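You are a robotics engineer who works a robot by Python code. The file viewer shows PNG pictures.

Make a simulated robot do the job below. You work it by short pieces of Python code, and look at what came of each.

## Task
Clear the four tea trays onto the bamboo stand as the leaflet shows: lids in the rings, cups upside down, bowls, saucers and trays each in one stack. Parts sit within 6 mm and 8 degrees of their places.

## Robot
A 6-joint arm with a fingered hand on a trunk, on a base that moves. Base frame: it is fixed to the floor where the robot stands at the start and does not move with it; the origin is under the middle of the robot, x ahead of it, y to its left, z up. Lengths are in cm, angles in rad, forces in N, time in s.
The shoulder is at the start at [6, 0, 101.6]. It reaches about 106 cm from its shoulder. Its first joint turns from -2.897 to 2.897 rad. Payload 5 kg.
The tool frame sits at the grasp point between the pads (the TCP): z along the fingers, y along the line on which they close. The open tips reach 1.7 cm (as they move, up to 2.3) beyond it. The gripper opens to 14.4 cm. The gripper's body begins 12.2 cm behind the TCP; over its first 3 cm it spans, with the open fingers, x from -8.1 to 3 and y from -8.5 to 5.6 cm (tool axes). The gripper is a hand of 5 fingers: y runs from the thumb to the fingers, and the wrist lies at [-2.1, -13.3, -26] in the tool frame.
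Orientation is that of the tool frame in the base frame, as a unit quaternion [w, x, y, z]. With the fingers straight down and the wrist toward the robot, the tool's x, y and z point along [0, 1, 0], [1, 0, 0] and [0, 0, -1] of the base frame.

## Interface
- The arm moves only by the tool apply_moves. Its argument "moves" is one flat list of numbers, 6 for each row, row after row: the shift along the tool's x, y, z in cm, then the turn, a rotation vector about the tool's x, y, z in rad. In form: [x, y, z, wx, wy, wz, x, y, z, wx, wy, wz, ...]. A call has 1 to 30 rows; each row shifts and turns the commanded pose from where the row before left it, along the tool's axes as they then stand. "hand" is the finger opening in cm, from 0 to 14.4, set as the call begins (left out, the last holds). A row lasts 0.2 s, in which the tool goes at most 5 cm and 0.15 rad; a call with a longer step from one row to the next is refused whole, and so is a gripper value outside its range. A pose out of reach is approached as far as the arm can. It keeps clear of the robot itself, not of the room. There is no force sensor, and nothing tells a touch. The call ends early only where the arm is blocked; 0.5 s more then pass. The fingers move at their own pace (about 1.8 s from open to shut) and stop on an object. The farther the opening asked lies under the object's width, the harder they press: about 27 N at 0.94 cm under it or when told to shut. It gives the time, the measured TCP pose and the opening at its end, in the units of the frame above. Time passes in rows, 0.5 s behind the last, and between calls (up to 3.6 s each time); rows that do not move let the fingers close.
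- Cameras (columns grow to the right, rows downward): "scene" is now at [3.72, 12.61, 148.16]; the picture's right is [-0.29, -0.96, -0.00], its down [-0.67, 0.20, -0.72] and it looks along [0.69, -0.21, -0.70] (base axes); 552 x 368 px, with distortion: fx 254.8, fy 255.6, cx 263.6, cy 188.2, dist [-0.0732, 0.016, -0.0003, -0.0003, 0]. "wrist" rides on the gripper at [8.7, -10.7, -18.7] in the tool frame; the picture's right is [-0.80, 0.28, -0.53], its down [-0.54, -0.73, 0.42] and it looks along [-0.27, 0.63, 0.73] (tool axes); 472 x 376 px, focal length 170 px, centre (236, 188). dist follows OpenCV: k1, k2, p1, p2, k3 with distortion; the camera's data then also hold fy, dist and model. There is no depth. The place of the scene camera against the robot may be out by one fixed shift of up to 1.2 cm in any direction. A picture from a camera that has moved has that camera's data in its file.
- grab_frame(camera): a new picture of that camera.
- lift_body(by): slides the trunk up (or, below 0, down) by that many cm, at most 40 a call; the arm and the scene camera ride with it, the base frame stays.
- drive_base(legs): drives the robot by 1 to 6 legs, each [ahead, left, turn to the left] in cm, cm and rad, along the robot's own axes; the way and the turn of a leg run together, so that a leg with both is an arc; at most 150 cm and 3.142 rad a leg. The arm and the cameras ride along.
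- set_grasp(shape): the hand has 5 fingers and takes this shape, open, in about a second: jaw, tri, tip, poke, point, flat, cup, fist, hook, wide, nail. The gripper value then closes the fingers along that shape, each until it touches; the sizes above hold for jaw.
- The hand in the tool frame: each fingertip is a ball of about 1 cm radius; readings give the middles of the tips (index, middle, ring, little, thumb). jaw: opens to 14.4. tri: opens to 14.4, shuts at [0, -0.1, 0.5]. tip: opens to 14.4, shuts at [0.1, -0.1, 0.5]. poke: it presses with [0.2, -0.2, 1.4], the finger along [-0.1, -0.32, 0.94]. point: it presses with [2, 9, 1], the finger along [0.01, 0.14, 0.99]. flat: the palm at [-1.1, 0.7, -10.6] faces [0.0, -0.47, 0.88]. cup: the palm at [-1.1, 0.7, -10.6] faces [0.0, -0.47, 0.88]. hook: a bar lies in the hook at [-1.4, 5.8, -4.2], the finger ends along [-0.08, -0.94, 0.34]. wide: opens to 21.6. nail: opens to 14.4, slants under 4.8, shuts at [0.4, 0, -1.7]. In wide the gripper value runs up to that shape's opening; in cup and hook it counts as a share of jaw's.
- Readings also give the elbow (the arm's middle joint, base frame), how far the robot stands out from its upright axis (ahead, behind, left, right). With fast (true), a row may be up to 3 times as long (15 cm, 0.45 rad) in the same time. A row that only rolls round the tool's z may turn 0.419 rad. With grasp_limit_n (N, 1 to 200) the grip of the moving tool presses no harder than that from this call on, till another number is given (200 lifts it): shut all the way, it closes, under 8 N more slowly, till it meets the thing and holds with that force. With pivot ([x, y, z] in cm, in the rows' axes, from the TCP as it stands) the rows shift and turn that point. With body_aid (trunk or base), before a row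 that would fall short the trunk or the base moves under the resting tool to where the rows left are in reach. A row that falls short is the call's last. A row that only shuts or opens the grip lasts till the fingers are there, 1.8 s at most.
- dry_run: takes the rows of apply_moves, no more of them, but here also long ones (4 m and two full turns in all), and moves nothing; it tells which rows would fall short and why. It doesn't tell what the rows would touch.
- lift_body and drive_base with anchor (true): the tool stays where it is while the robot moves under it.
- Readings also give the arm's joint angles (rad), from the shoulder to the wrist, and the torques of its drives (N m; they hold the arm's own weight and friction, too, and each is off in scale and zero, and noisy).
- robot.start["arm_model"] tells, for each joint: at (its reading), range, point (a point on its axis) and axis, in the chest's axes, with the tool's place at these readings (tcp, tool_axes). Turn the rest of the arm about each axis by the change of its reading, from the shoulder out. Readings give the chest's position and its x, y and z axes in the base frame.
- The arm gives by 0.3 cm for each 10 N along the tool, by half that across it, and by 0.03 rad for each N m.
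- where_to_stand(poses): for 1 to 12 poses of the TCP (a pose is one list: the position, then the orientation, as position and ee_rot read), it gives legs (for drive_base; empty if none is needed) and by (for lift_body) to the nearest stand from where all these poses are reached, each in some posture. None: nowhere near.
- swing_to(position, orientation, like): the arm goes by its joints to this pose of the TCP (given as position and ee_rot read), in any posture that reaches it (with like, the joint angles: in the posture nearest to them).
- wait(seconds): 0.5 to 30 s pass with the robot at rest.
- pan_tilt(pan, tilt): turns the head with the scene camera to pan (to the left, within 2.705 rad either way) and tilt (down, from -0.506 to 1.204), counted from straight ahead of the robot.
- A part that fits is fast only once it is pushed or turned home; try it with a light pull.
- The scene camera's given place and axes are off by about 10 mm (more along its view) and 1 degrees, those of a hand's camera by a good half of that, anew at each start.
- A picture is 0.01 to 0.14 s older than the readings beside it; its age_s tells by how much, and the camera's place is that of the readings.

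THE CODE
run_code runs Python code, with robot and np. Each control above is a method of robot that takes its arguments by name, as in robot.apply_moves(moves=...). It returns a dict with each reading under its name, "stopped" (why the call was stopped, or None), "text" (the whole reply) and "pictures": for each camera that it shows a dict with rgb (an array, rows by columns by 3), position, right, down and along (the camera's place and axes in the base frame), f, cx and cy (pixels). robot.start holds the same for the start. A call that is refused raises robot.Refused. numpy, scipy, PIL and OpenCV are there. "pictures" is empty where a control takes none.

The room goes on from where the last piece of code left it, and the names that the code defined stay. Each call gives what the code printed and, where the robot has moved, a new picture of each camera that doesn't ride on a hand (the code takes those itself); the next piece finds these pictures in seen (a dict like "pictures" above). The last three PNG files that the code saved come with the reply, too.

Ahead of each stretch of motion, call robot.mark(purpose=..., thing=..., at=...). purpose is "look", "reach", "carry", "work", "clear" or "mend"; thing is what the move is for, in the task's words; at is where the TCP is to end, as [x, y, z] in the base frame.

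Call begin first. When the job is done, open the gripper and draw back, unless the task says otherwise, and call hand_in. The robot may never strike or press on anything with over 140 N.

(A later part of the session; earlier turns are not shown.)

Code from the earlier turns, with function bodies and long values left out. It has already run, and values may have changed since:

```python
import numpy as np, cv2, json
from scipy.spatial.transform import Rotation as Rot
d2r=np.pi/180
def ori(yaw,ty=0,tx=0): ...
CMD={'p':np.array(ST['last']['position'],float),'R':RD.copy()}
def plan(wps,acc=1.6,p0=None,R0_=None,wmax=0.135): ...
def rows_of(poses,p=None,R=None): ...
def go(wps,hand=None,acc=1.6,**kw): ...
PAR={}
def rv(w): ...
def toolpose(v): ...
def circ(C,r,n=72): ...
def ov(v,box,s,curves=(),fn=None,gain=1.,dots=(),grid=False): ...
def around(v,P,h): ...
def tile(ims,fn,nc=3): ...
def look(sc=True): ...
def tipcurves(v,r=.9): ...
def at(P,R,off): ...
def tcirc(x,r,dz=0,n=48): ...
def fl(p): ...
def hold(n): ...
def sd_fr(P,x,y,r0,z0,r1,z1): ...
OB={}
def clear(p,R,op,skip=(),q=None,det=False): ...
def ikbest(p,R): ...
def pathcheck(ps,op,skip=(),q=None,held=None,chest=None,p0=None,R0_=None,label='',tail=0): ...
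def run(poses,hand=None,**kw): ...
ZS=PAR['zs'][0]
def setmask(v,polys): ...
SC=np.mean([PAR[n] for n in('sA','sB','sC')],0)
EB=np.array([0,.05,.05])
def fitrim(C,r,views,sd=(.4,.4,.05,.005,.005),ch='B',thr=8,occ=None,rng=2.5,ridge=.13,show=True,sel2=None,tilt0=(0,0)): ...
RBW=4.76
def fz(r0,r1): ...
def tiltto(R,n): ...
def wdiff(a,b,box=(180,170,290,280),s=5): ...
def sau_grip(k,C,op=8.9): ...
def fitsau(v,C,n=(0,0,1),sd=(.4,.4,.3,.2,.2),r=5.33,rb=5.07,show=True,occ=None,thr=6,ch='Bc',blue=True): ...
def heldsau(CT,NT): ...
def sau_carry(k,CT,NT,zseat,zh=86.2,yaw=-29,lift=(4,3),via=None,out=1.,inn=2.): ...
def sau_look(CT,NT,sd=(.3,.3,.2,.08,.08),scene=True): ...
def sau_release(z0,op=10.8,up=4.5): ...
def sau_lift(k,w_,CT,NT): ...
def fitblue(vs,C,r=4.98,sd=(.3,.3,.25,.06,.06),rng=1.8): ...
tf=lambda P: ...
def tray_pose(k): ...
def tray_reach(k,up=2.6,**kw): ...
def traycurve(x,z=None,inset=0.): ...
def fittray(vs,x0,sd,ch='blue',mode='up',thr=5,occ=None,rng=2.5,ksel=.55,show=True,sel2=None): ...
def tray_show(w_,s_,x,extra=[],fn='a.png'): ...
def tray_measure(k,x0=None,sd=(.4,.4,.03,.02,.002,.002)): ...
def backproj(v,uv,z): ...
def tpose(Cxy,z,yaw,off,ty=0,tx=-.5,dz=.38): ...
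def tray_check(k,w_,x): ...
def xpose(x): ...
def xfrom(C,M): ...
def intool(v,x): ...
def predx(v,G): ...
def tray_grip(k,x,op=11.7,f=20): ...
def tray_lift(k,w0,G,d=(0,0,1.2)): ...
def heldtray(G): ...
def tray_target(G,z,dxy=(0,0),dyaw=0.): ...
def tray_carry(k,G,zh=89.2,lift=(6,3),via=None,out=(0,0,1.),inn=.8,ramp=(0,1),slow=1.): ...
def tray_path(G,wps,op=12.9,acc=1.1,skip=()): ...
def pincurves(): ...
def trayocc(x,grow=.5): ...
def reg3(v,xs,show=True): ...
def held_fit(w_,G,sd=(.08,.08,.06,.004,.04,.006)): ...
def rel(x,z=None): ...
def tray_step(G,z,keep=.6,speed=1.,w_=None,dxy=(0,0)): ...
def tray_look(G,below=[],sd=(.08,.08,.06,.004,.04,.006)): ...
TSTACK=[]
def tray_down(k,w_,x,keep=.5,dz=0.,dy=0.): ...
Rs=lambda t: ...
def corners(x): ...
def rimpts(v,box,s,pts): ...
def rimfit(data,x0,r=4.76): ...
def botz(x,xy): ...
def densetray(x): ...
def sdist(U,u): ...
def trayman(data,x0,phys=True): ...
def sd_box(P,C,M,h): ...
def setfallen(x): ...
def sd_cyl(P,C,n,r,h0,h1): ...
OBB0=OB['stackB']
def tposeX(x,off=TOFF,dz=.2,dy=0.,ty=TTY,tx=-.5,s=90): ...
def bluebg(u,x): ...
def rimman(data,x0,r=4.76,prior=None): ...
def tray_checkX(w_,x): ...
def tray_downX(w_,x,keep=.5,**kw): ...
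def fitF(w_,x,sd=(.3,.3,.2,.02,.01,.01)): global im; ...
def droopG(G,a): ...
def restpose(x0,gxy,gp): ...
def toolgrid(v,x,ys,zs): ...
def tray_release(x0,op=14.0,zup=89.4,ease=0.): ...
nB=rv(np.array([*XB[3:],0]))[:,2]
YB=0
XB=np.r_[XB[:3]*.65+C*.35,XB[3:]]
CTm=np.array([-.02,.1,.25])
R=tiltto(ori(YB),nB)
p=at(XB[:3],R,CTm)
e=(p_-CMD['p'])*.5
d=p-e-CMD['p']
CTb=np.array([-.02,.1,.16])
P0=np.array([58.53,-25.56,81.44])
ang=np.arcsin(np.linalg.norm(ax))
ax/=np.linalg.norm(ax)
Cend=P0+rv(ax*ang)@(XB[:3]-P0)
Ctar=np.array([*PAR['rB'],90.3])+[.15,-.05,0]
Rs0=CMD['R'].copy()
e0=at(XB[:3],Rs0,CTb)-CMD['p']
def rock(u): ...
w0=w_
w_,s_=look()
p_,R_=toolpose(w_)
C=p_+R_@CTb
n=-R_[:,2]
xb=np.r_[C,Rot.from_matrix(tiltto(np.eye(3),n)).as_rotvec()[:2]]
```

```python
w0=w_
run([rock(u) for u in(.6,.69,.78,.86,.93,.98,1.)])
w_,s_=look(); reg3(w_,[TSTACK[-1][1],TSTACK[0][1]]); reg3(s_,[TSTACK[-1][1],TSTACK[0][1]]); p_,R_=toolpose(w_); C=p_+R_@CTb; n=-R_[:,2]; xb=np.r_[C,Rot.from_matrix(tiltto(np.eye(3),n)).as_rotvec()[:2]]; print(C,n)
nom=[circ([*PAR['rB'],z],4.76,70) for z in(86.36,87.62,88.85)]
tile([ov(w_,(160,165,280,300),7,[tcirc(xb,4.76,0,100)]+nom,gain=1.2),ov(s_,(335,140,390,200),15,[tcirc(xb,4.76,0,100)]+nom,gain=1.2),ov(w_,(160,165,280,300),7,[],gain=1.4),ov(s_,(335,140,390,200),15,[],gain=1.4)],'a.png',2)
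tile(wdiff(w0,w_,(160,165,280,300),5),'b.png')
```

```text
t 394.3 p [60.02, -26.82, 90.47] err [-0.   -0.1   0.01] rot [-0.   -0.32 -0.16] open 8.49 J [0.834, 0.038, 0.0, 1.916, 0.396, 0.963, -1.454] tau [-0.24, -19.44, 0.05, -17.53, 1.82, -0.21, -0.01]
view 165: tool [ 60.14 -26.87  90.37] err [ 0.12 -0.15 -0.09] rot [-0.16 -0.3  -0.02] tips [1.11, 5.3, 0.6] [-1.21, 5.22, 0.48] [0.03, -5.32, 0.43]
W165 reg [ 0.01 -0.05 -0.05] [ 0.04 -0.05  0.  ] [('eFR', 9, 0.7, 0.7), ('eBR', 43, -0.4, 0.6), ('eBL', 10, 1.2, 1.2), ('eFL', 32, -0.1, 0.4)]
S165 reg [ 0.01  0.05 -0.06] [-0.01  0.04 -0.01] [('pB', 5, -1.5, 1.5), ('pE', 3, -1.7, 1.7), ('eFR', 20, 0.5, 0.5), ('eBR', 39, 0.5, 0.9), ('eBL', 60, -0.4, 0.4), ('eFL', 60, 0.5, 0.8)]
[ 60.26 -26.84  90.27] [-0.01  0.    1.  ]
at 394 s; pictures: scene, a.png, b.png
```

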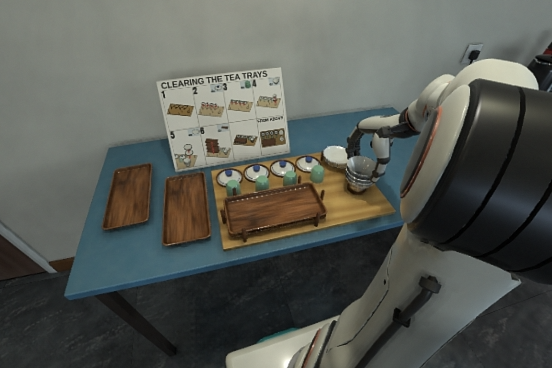

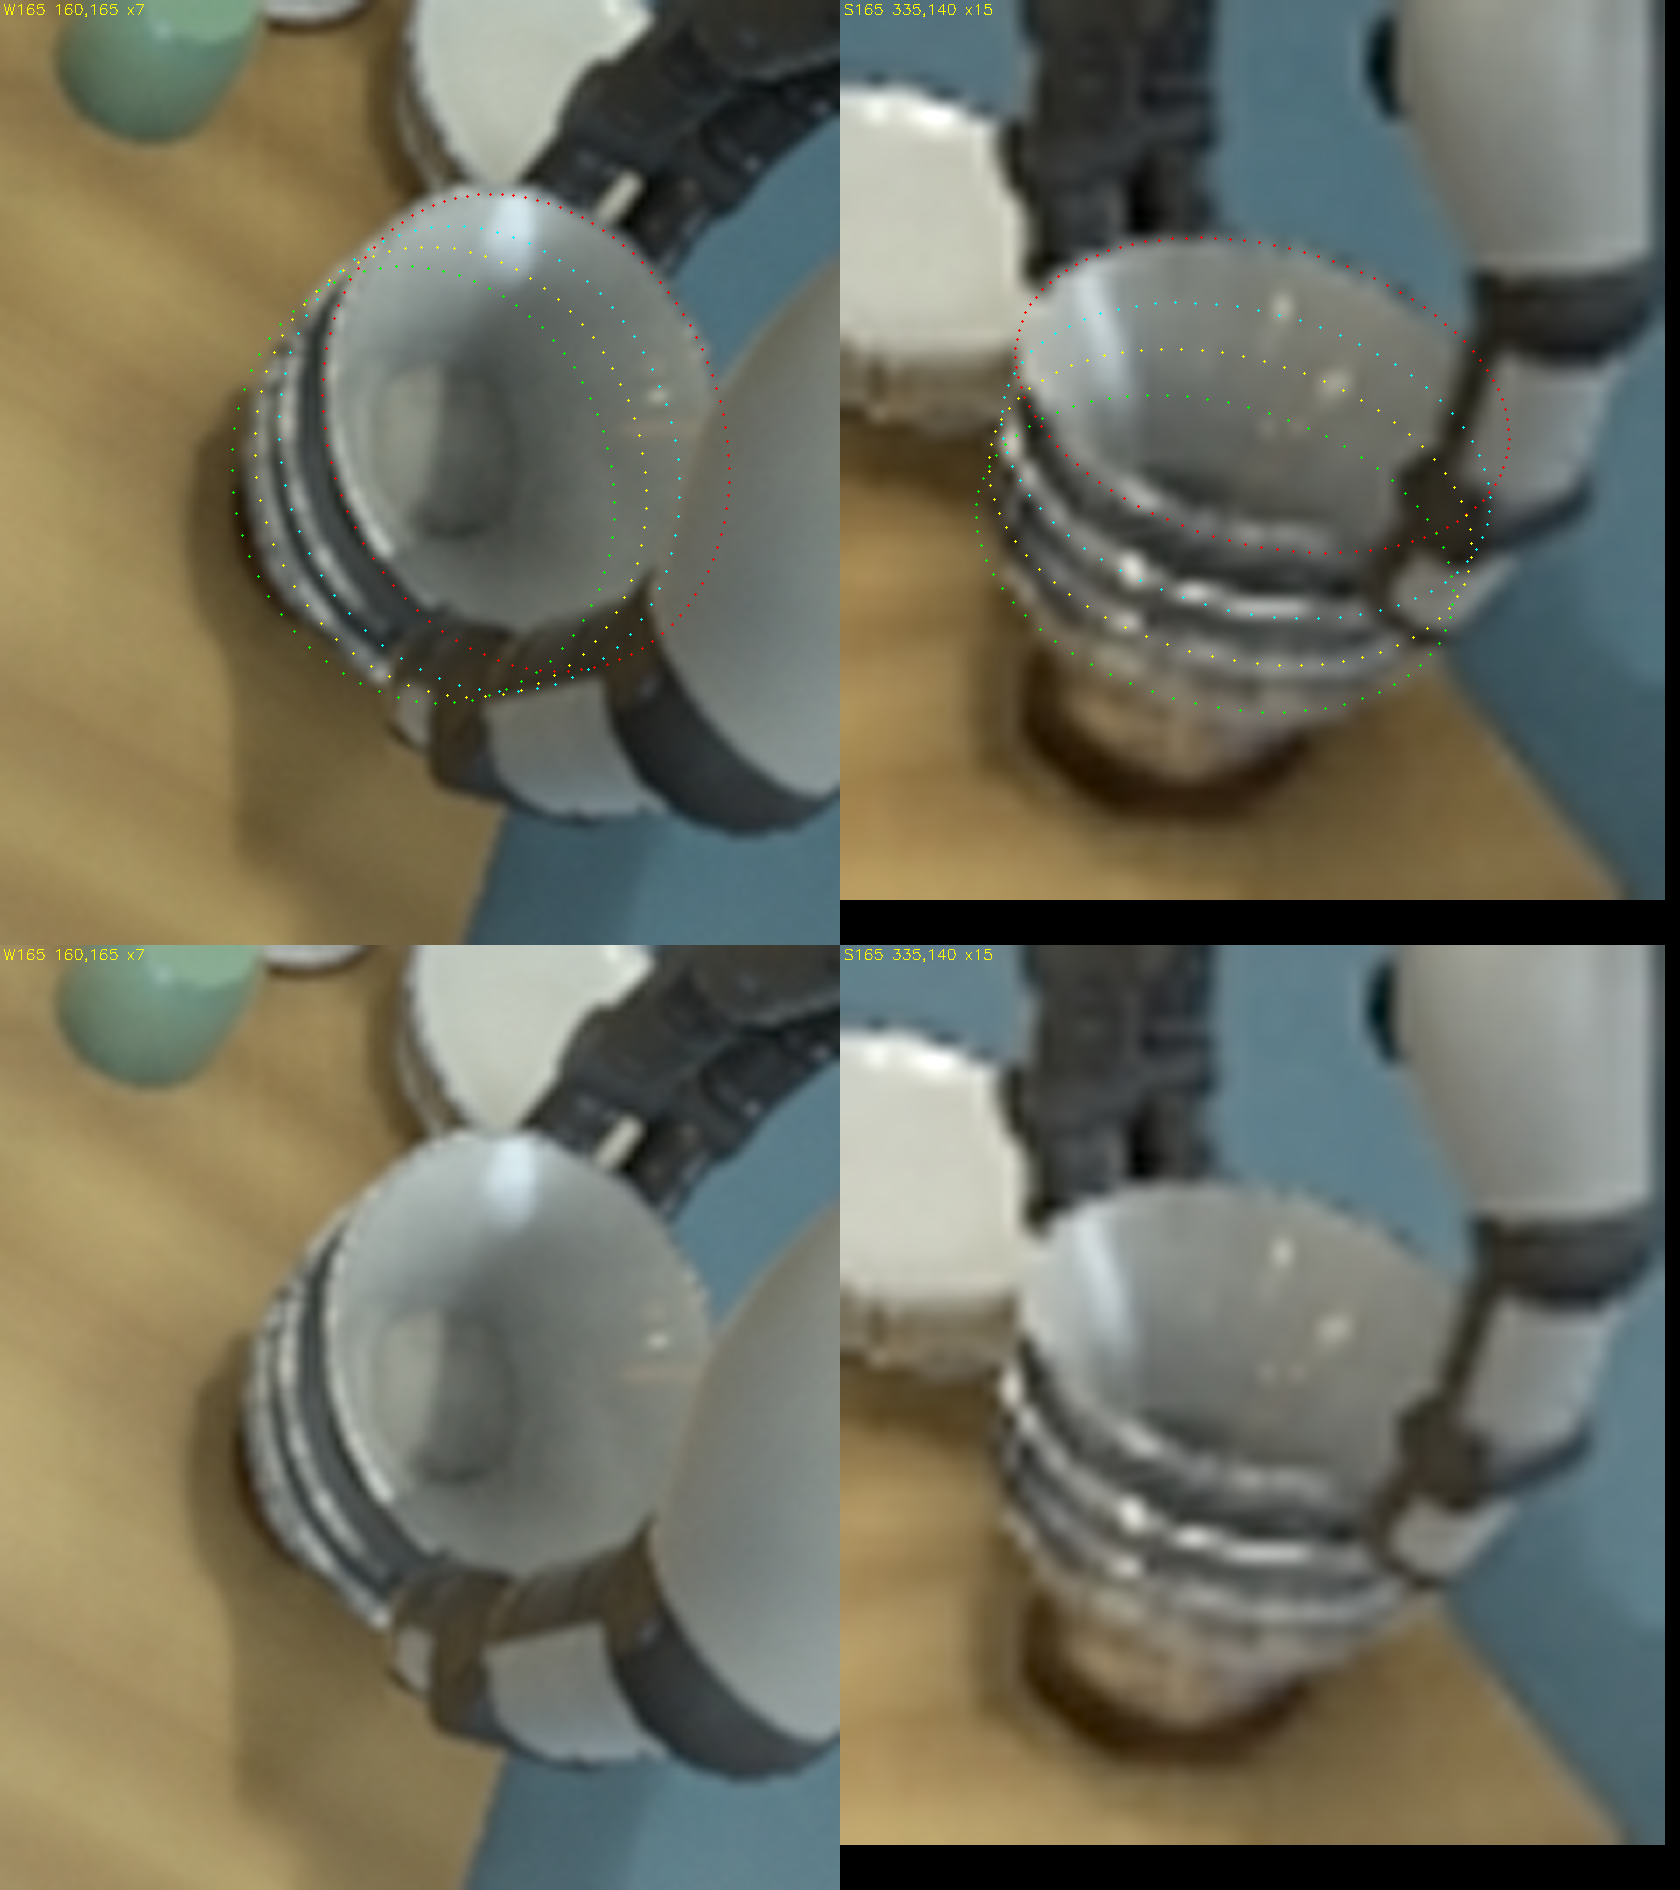

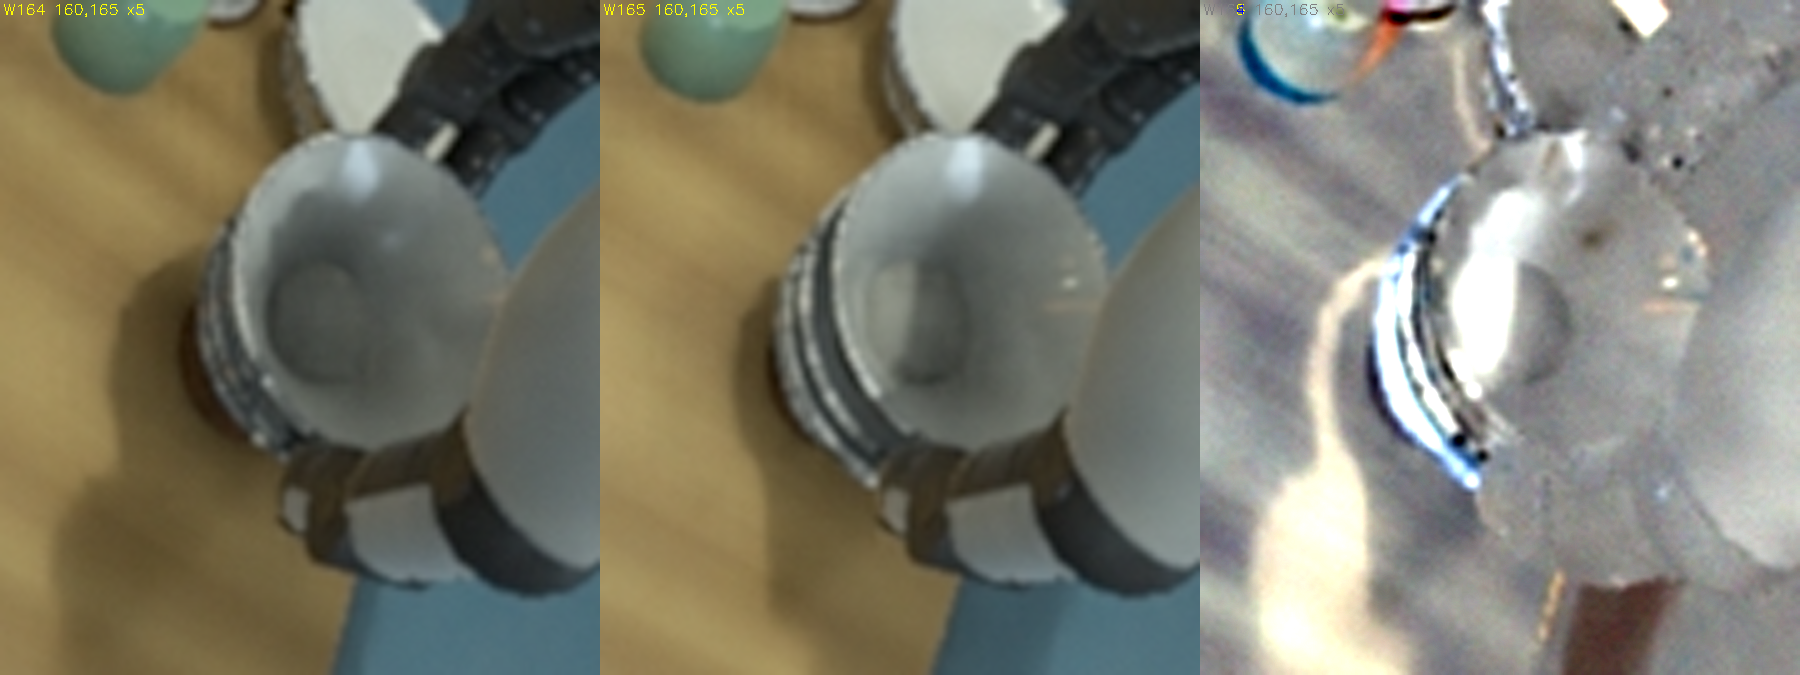

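```python
w0=w_
go([(CMD['p']+[-.42,.06,-.2],None,0,.25)])
w_,s_=look(); reg3(w_,[TSTACK[-1][1],TSTACK[0][1]],show=False); reg3(s_,[TSTACK[-1][1],TSTACK[0][1]],show=False); p_,R_=toolpose(w_); C=p_+R_@CTb; n=-R_[:,2]; xb=np.r_[C,Rot.from_matrix(tiltto(np.eye(3),n)).as_rotvec()[:2]]; print(C,n)
tile([ov(w_,(160,165,280,300),7,[tcirc(xb,4.76,0,100)]+nom,gain=1.2),ov(s_,(335,140,390,200),15,[tcirc(xb,4.76,0,100)]+nom,gain=1.2)],'a.png',2)
tile(wdiff(w0,w_,(160,165,280,300),5),'b.png')
```

```text
t 395.2 p [59.72, -26.86, 90.3] err [ 0.12 -0.2   0.04] rot [-0.16 -0.32 -0.16] open 8.49 J [0.84, 0.031, 0.0, 1.93, 0.403, 0.962, -1.464] tau [0.48, -19.76, -0.16, -17.03, 1.86, -0.08, -0.13]
view 166: tool [ 59.7  -26.83  90.23] err [ 0.09 -0.17 -0.03] rot [-0.23 -0.31 -0.1 ] tips [1.11, 5.3, 0.6] [-1.21, 5.22, 0.48] [0.03, -5.32, 0.43]
[ 59.84 -26.76  90.1 ] [-0.01  0.    1.  ]
at 395 s; pictures: scene, a.png, b.png
```

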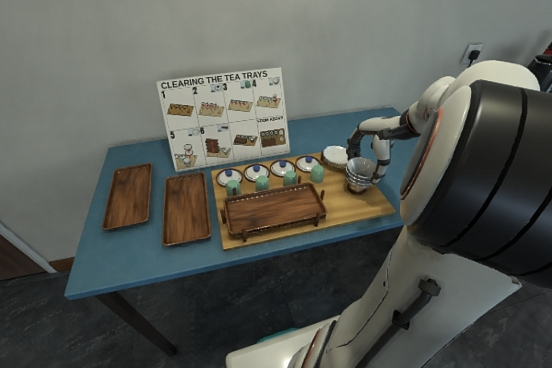

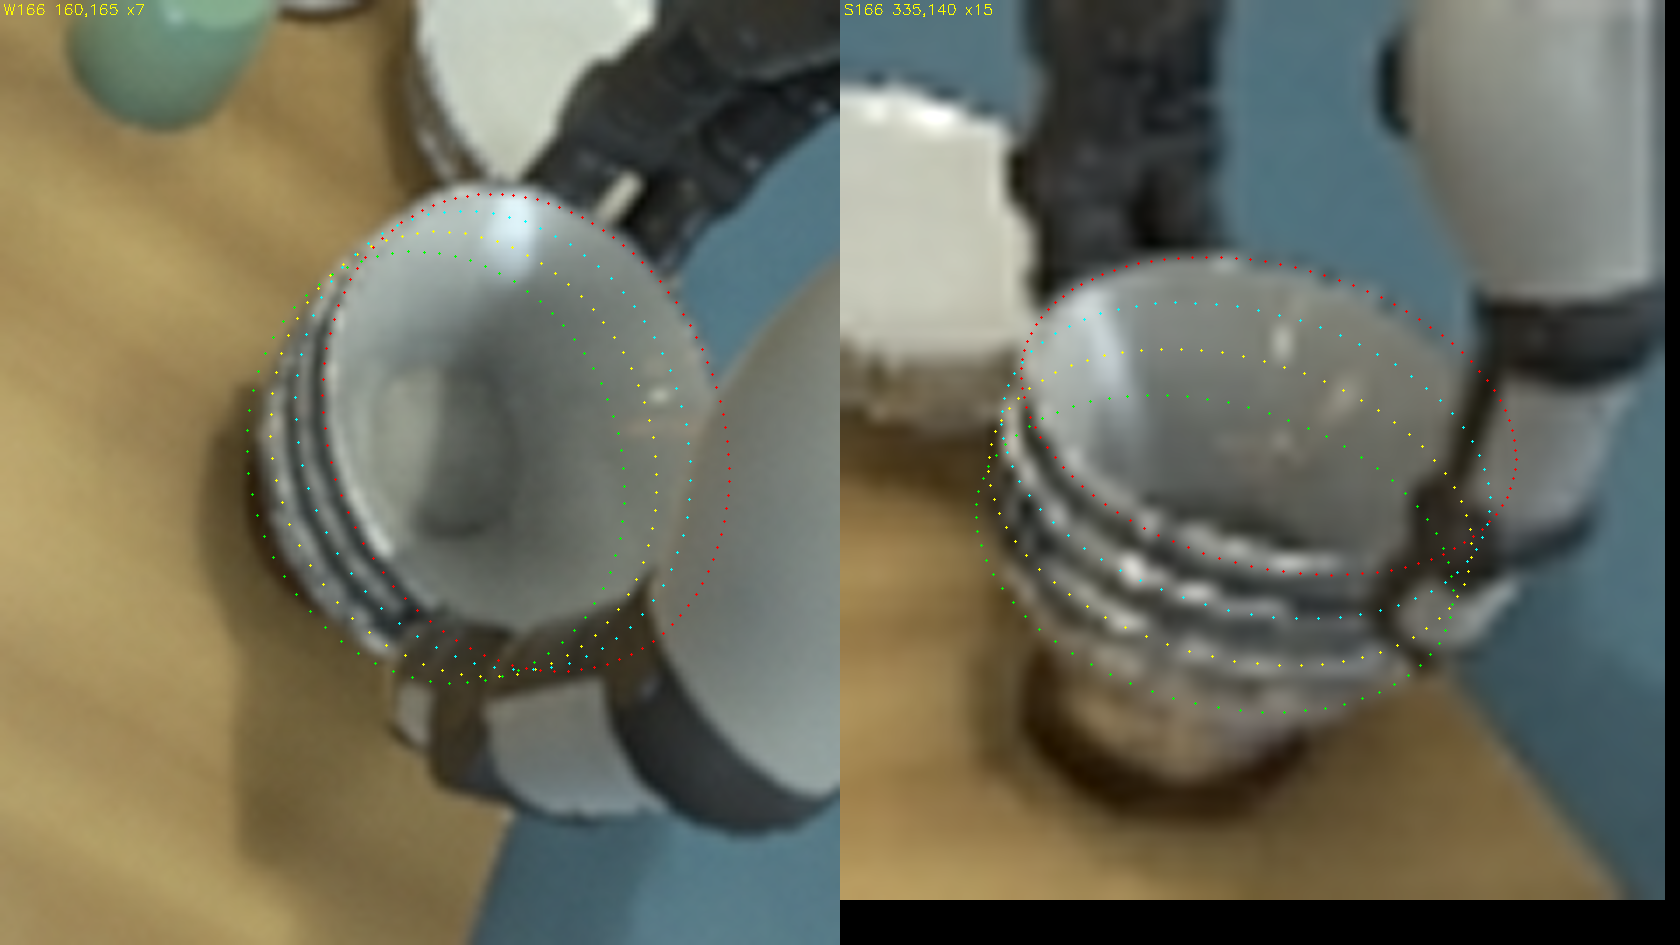

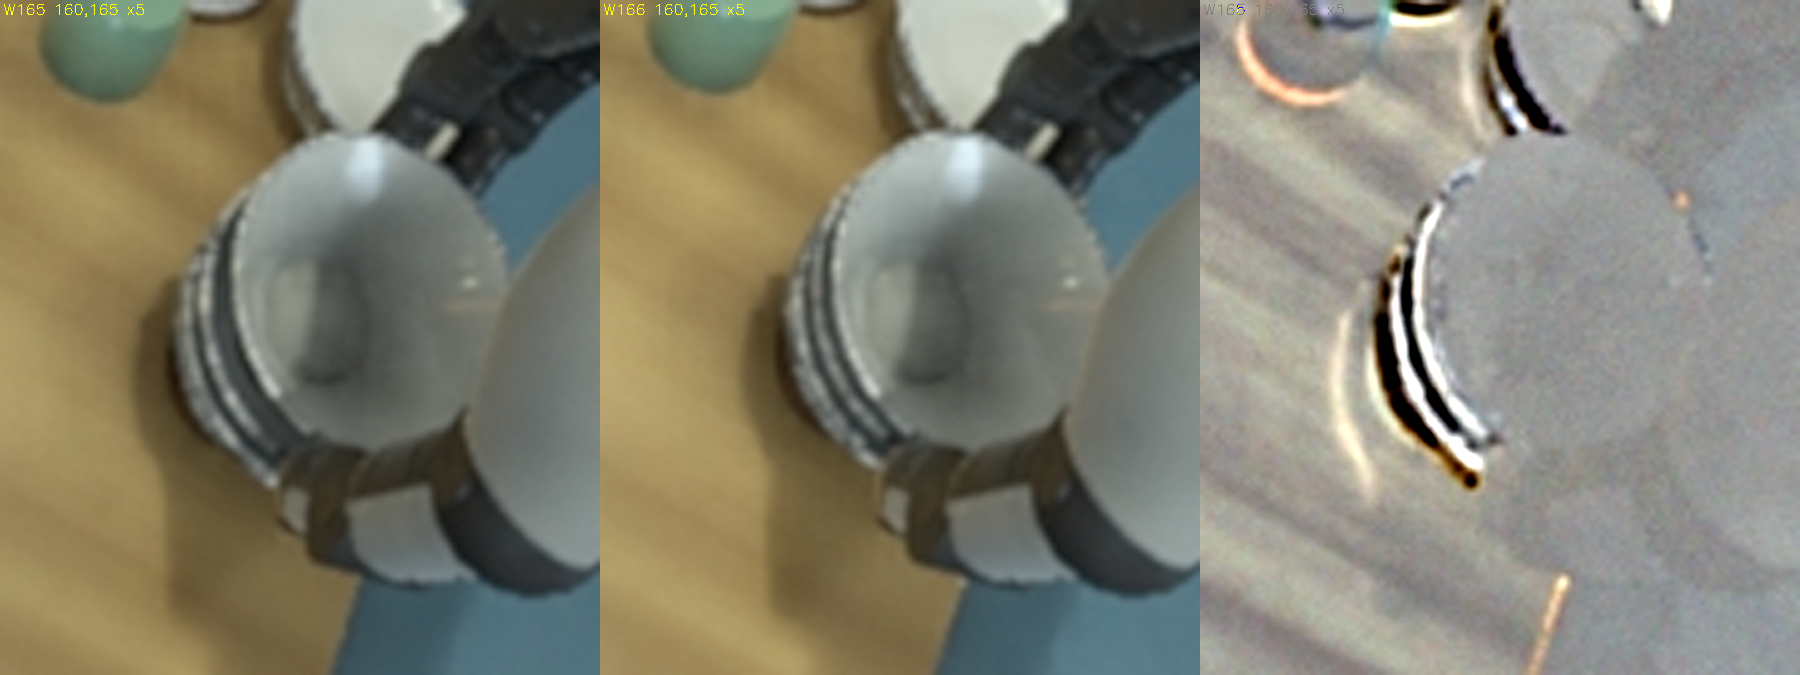

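```python
p0=CMD['p']+[0,0,-.08]; up=np.array([0,0,3.3])
robot.mark(purpose='clear',thing='bowl stack',at=fl(p0+up))
run([(p0,CMD['R'])]*3+plan([(p0+up,None,0,2.)],p0=p0),hand=11.2)
w_,s_=look(); reg3(w_,[TSTACK[-1][1],TSTACK[0][1]]); reg3(s_,[TSTACK[-1][1],TSTACK[0][1]],show=False); setmask(s_,[])
C,n=fitrim([*PAR['rB'],90.1],RBW,[w_,s_],sd=(.4,.4,.3,.1,.1),ridge=None); print('off',C[:2]-PAR['rB'])
OB.pop('stackL'); OB['stackB']=OBB0
nom=[circ([*PAR['rB'],z],4.76,70) for z in(90.1,86.36,87.62,88.85)]+[circ([*SC,85.],5.33,70)]
tile([ov(w_,(160,135,275,280),6.5,nom,gain=1.2),ov(s_,(318,138,388,200),13,nom,gain=1.2),ov(w_,(160,135,275,280),6.5,[],gain=1.2),ov(s_,(318,138,388,200),13,[],gain=1.2)],'a.png',2)
```

```text
t 397.8 p [59.63, -26.84, 93.47] err [ 0.03 -0.18 -0.01] rot [-0.16 -0.32 -0.16] open 11.17 J [0.843, 0.007, 0.0, 1.876, 0.342, 1.037, -1.429] tau [0.24, -18.35, 0.09, -17.64, 1.73, -0.16, 0.0]
view 167: tool [ 59.55 -26.75  93.39] err [-0.05 -0.08 -0.09] rot [-0.28 -0.32  0.02] tips [1.17, 6.49, 0.61] [-1.14, 6.63, 0.59] [0.03, -6.84, 0.42]
W167 reg [ 0.07 -0.08  0.  ] [0.05 0.   0.03] [('eFR', 9, 1.0, 1.1), ('eBR', 47, -0.3, 0.6), ('eBL', 11, 0.7, 0.7), ('eFL', 35, -0.2, 0.5)]
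rim [ 60.08 -26.66  89.93] tilt [0.22 0.94] sd [0.04 0.03 0.06] [0.7  0.47] [(('W167', 'Ze'), 45, 1.6), (('S167', 'Ze'), 44, 2.1)]
off [0.11 0.03]
at 398 s; pictures: scene, a.png
```

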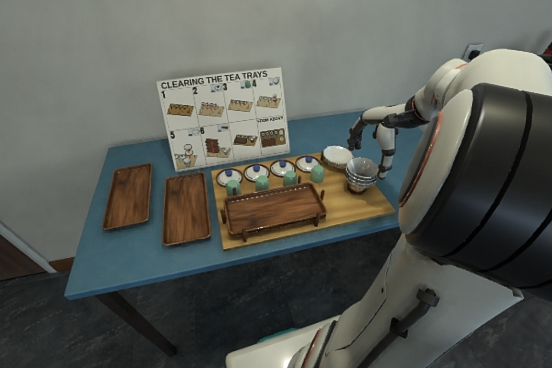

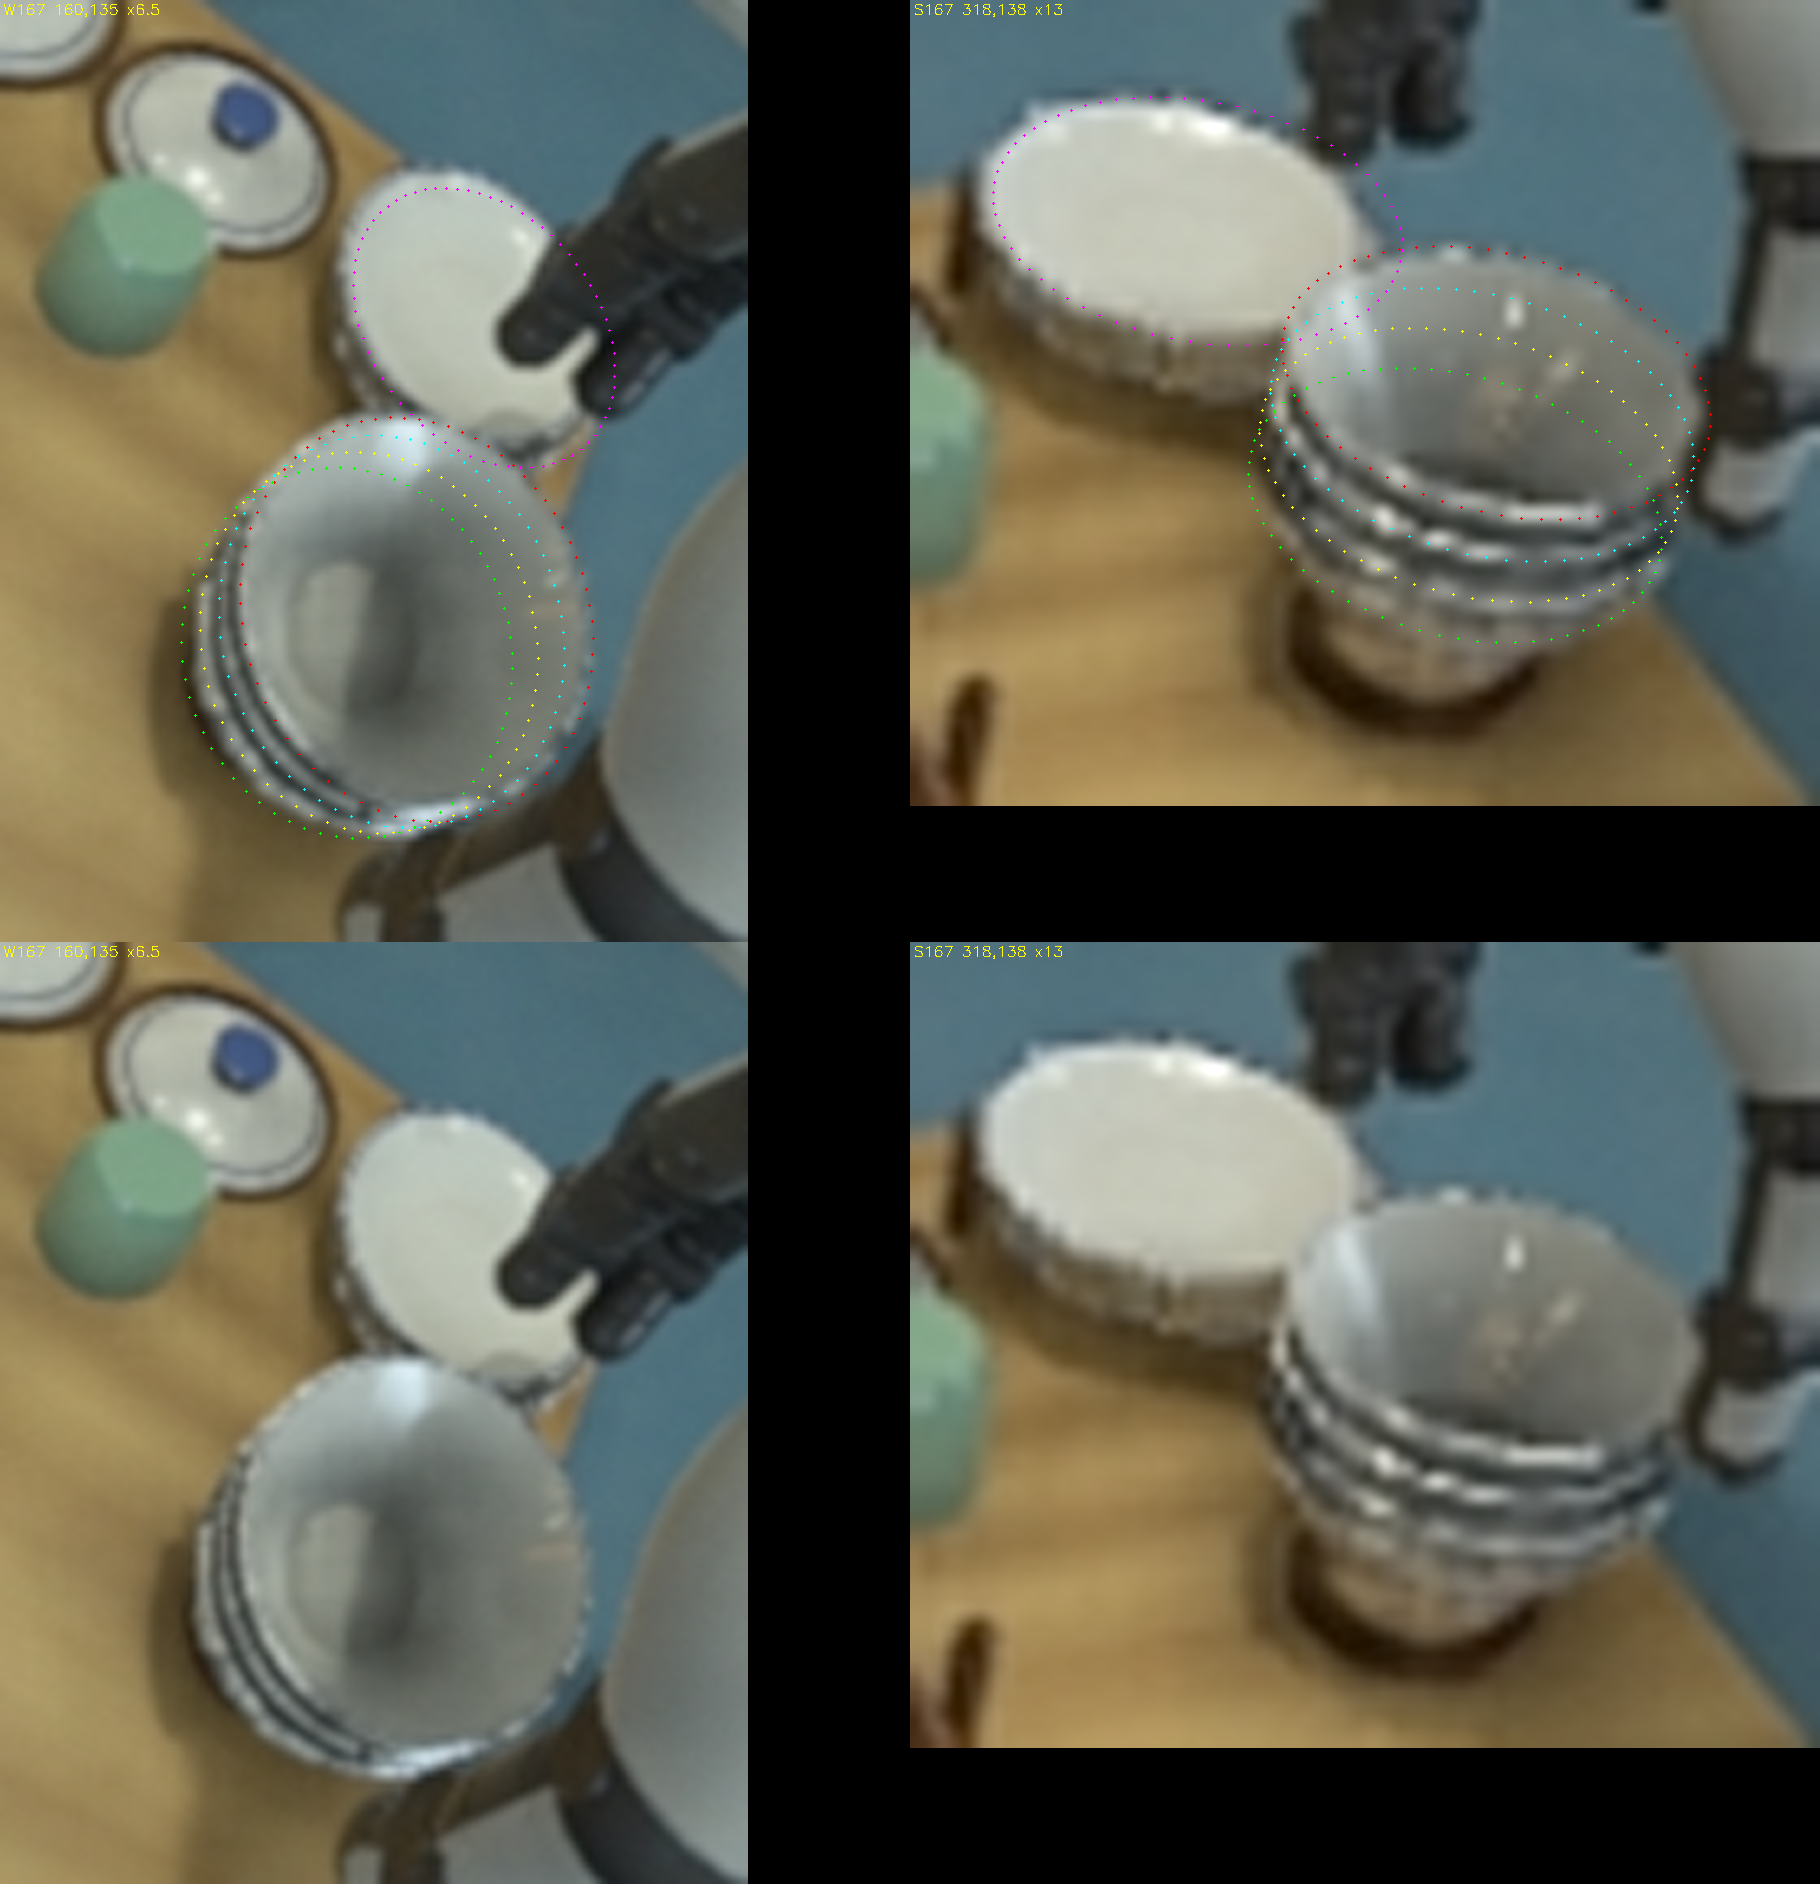

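```python
pw=rimpts('W167',(160,135),6.5,np.array([(335,1235),(345,1170),(380,1125),(430,1108),(480,1118),(530,1150),(345,1280),(385,1340),(520,1390),(560,1385),(585,1360)])-[0,942])
psn=rimpts('S167',(318,138),13,np.array([(978,1135),(995,1085),(1060,1050),(1130,1038),(1220,1050),(1290,1088),(1345,1140),(1368,1185),(1000,1190),(1060,1235),(1140,1268),(1220,1278),(1280,1272)])-[910,942])
r=rimman([('W167',pw,1),('S167',psn,1)],[*SC,85.,0,0],r=5.33); XS=r.x; print(XS[:3],XS[:2]-SC,XS[3:]/d2r,r.fun.round(1))
print({m:round(np.linalg.norm(PAR[m]-XS[:2])-5.33-.38,2) for m in('sA','sB','sC')},{m:round(np.linalg.norm(PAR[m]-SC)-5.33-.38,2) for m in('sA','sB','sC')})
pins=np.concatenate([[[*PAR[m],z] for z in np.linspace(ZS,85.2,8)] for m in('sA','sB','sC')])
tile([ov(v,around(v,np.array([*SC,84.]),h),s,[tcirc(XS,5.33,0,80),pins],gain=1.1) for v,h,s in(('W167',32,9),('W161',32,9),('S167',22,13),('W154',40,7),('W160',32,9),('W166',32,9))],'a.png',3)
```

```text
[ 72.68 -26.47  85.48] [-0.28  0.93] [ 3.48 -0.78] [-0.5  0.4  0.5 -0.1 -0.4 -0.5 -0.9 -0.5  1.2 -0.4 -0.7  0.5  0.6  0.6  0.1 -0.1  0.4  0.8  0.7  0.1  0.3  0.3  0.6  0.7]
{'sA': np.float64(-0.35), 'sB': np.float64(1.16), 'sC': np.float64(-0.01)} {'sA': np.float64(0.22), 'sB': np.float64(0.21), 'sC': np.float64(0.24)}
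at 398 s; pictures: a.png
```

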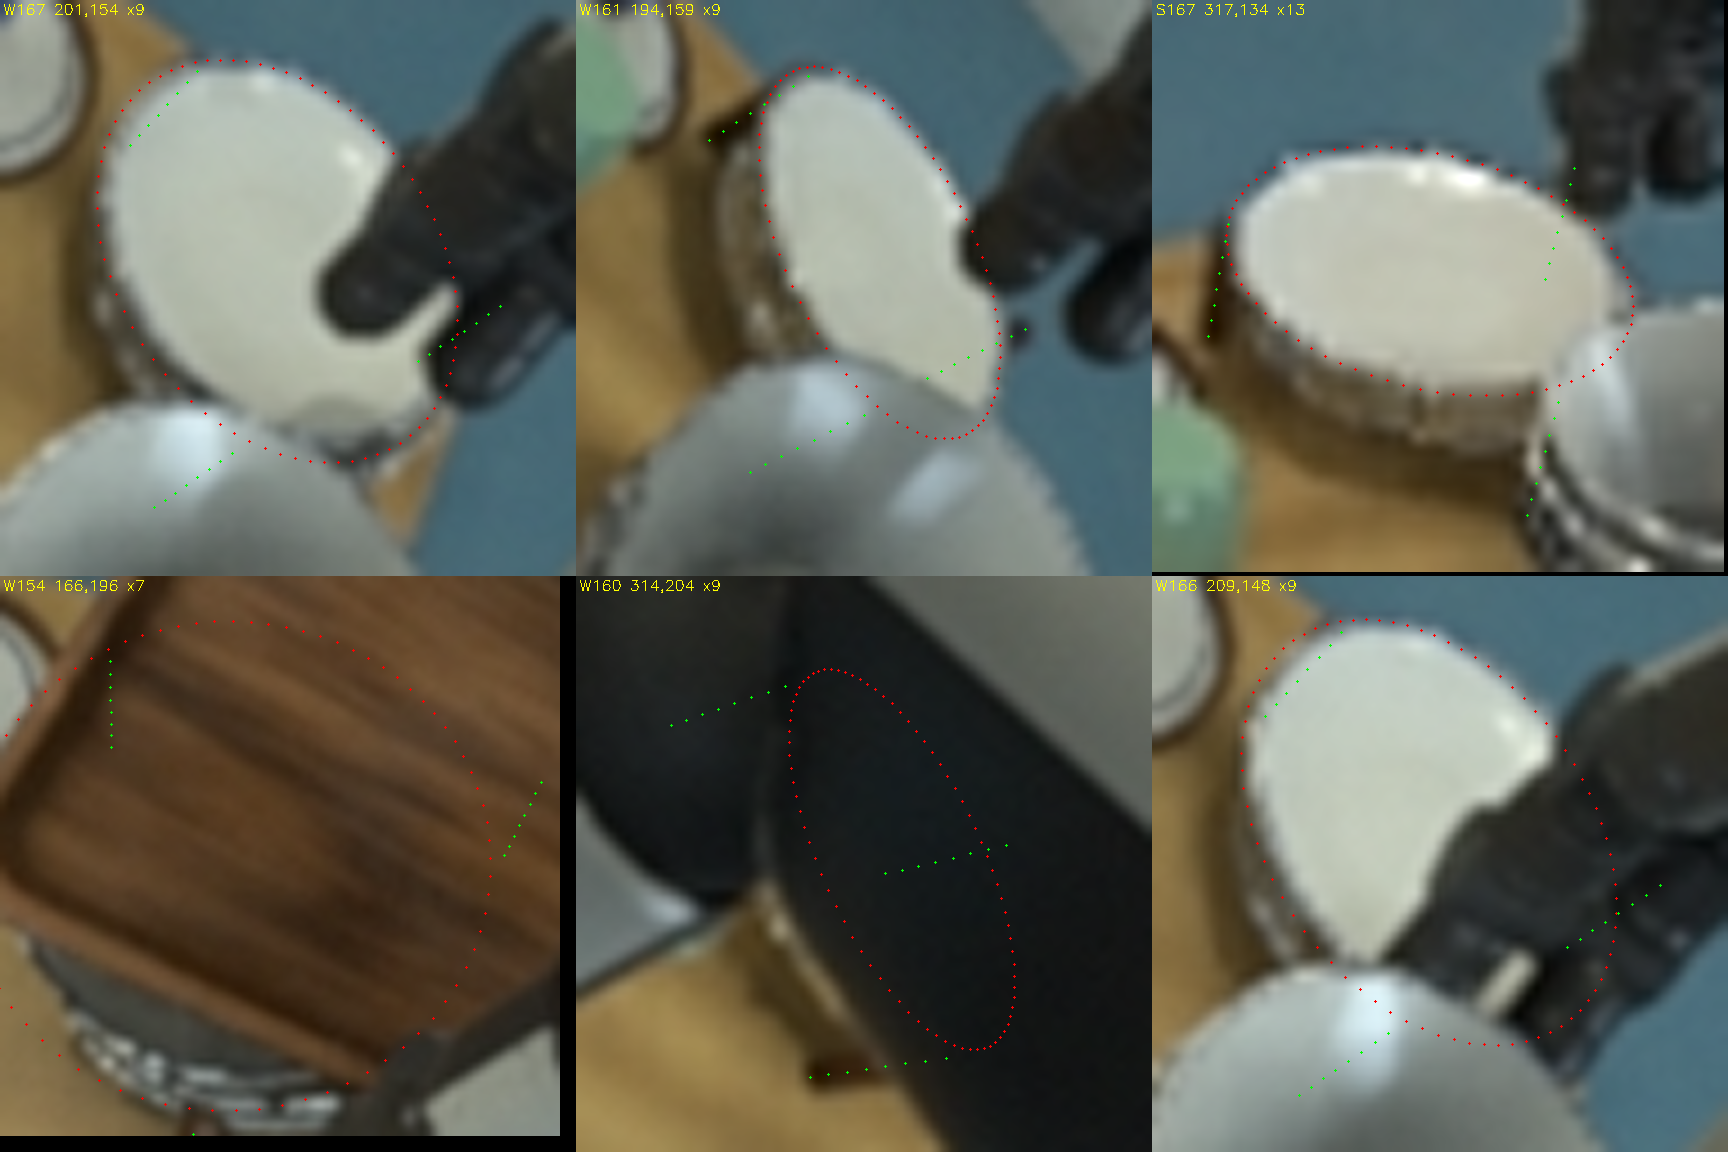

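```python
r=rimman([('W167',pw,1),('S167',psn,1)],XS,r=5.22); XS=r.x; print(XS[:3],XS[:2]-SC,XS[3:]/d2r,np.sqrt(np.mean(r.fun**2)))
u=np.r_[SC-XS[:2],0]; u/=np.linalg.norm(u); print(u)
Pc=tcirc(XS,5.25,0,360); j=np.argmin(Pc@u); print('contact',Pc[j])
TH=np.array([0.02,-6.8,.42]); Rn=ori(-8,0,0)
t0=np.r_[Pc[j][:2],85.7]-u*1.7; t1=np.r_[SC,85.5]-u*6.2
OB['stackS']=lambda P:np.minimum(sd_fr(P,*SC,5.3,ZS+1.2,5.3,84.4),sd_cyl(P,XS[:3],rv(np.array([*XS[3:],0]))[:,2],5.3,-.4,0))
for t in(t0,t1):
    p=at(t,Rn,TH); q=ikbest(p,Rn); print(t,p,q,clear(p,Rn,11.2,q=q,det=True),clear(p,Rn,11.2,skip=('stackS',),det=True))
p0=at(t0,Rn,TH)
ps=plan([(CMD['p']+[6,2.5,1.],None,4,4.),(p0+[-1,0,7.],Rn,5,4.4),(p0+[0,0,2.2]-EB,None,0,2.5)]); pathcheck(ps,11.2)
print([pp.round(1).tolist() for pp,_ in ps]); print(robot.dry_run(moves=rows_of(ps[:30]))['text'][:100])
```

```text
[ 72.47 -26.37  85.69] [-0.49  1.03] [ 2.96 -1.6 ] 0.5323654689282215
[ 0.43 -0.9   0.  ]
contact [ 70.25 -21.61  85.87]
[ 69.52 -20.08  85.7 ] [ 76.25 -21.04  86.12] [ 0.51  0.29  0.    1.71  0.25  0.65 -0.83] [(0.5, 'stackS', 'thumbtip'), (0.9, 'pcup4', 'thumbtip'), (3.25, 'stand', 'thumbtip')] [(0.9, 'pcup4', 'thumbtip'), (3.25, 'stand', 'thumbtip'), (3.41, 'lid4', 'thumbtip')]
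[ 70.3  -21.79  85.5 ] [ 77.03 -22.76  85.92] [ 0.53  0.33  0.    1.66  0.26  0.67 -0.86] [(-1.21, 'stackS', 'thumbtip'), (2.65, 'pcup4', 'thumbtip'), (3.05, 'stand', 'thumbtip')] [(2.65, 'pcup4', 'thumbtip'), (3.05, 'stand', 'thumbtip'), (3.45, 'lid4', 'thumbtip')]
 rows 8 ik 0.0 dq [0.09 0.05 0.06 0.06 0.08 0.2 ] J4max 1.88 J6 0.71 1.04 J7 -1.43 -0.8 
    clear [(1.47, 'stackS', 'thumbtip', 7), (2.15, 'stackB', 'thumbtip', 1)] held 
[[60.6, -26.3, 93.6], [62.9, -25.3, 94.0], [66.5, -23.9, 94.2], [70.5, -22.6, 93.8], [73.7, -21.6, 92.9], [75.5, -21.1, 91.3], [76.1, -21.1, 89.2], [76.3, -21.1, 88.3]]
every row is in reach
fingertips at the last pose, as now bent (base frame): [[82.9, -20.9, 87.7], [
at 398 s; pictures: scene
```

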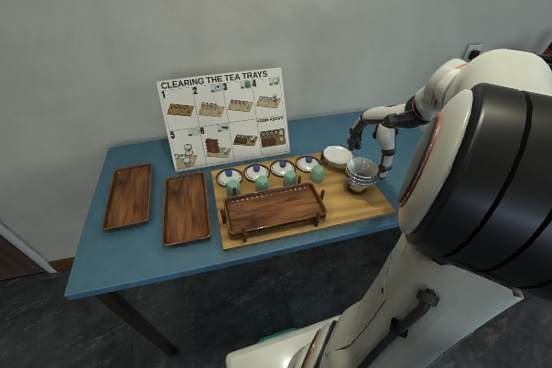

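```python
t0=np.array([70.4,-19.9,85.7]); p0=at(t0,Rn,TH)
ps=plan([(CMD['p']+[6,2.5,1.],None,4,4.),(p0+[-1,0,7.],Rn,5,4.4),(p0+[0,0,2.4]-EB,None,0,2.5)]); pathcheck(ps,11.2)
robot.mark(purpose='mend',thing='top saucer, to nudge it back into its stack',at=fl(p0))
run(ps)
w_,s_=look(); reg3(w_,[TSTACK[-1][1],TSTACK[0][1]]); reg3(s_,[TSTACK[-1][1],TSTACK[0][1]],show=False)
ov(w_,(0,0,472,376),3,[tcirc(XS,5.25,0,80),pins]+tipcurves(w_),'a.png',gain=1.1)
ov(s_,(305,125,388,200),13,[tcirc(XS,5.25,0,80),pins]+tipcurves(s_),'b.png',gain=1.1)
```

```text
rows 8 ik 0.0 dq [0.09 0.06 0.06 0.06 0.08 0.19] J4max 1.88 J6 0.71 1.04 J7 -1.43 -0.78 
    clear [(1.52, 'stackS', 'thumbtip', 7), (2.16, 'stackB', 'thumbtip', 1)] held 
t 400.6 p [77.33, -21.12, 88.53] err [ 0.2  -0.2   0.06] rot [-0.16  0.01  0.13] open 11.18 J [0.497, 0.291, 0.0, 1.651, 0.188, 0.714, -0.785] tau [0.0, -25.8, -0.1, -17.73, 0.81, -1.27, -0.04]
view 168: tool [ 77.11 -21.03  88.39] err [-0.02 -0.11 -0.08] rot [-0.13 -0.09  0.1 ] tips [1.17, 6.68, 0.61] [-1.14, 6.63, 0.59] [0.03, -6.84, 0.42]
W168 reg [ 0.03 -0.07  0.02] [0.02 0.02 0.04] [('eFR', 8, -0.0, 0.3), ('eBR', 46, 0.1, 0.4)]
at 401 s; pictures: scene, a.png, b.png
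```

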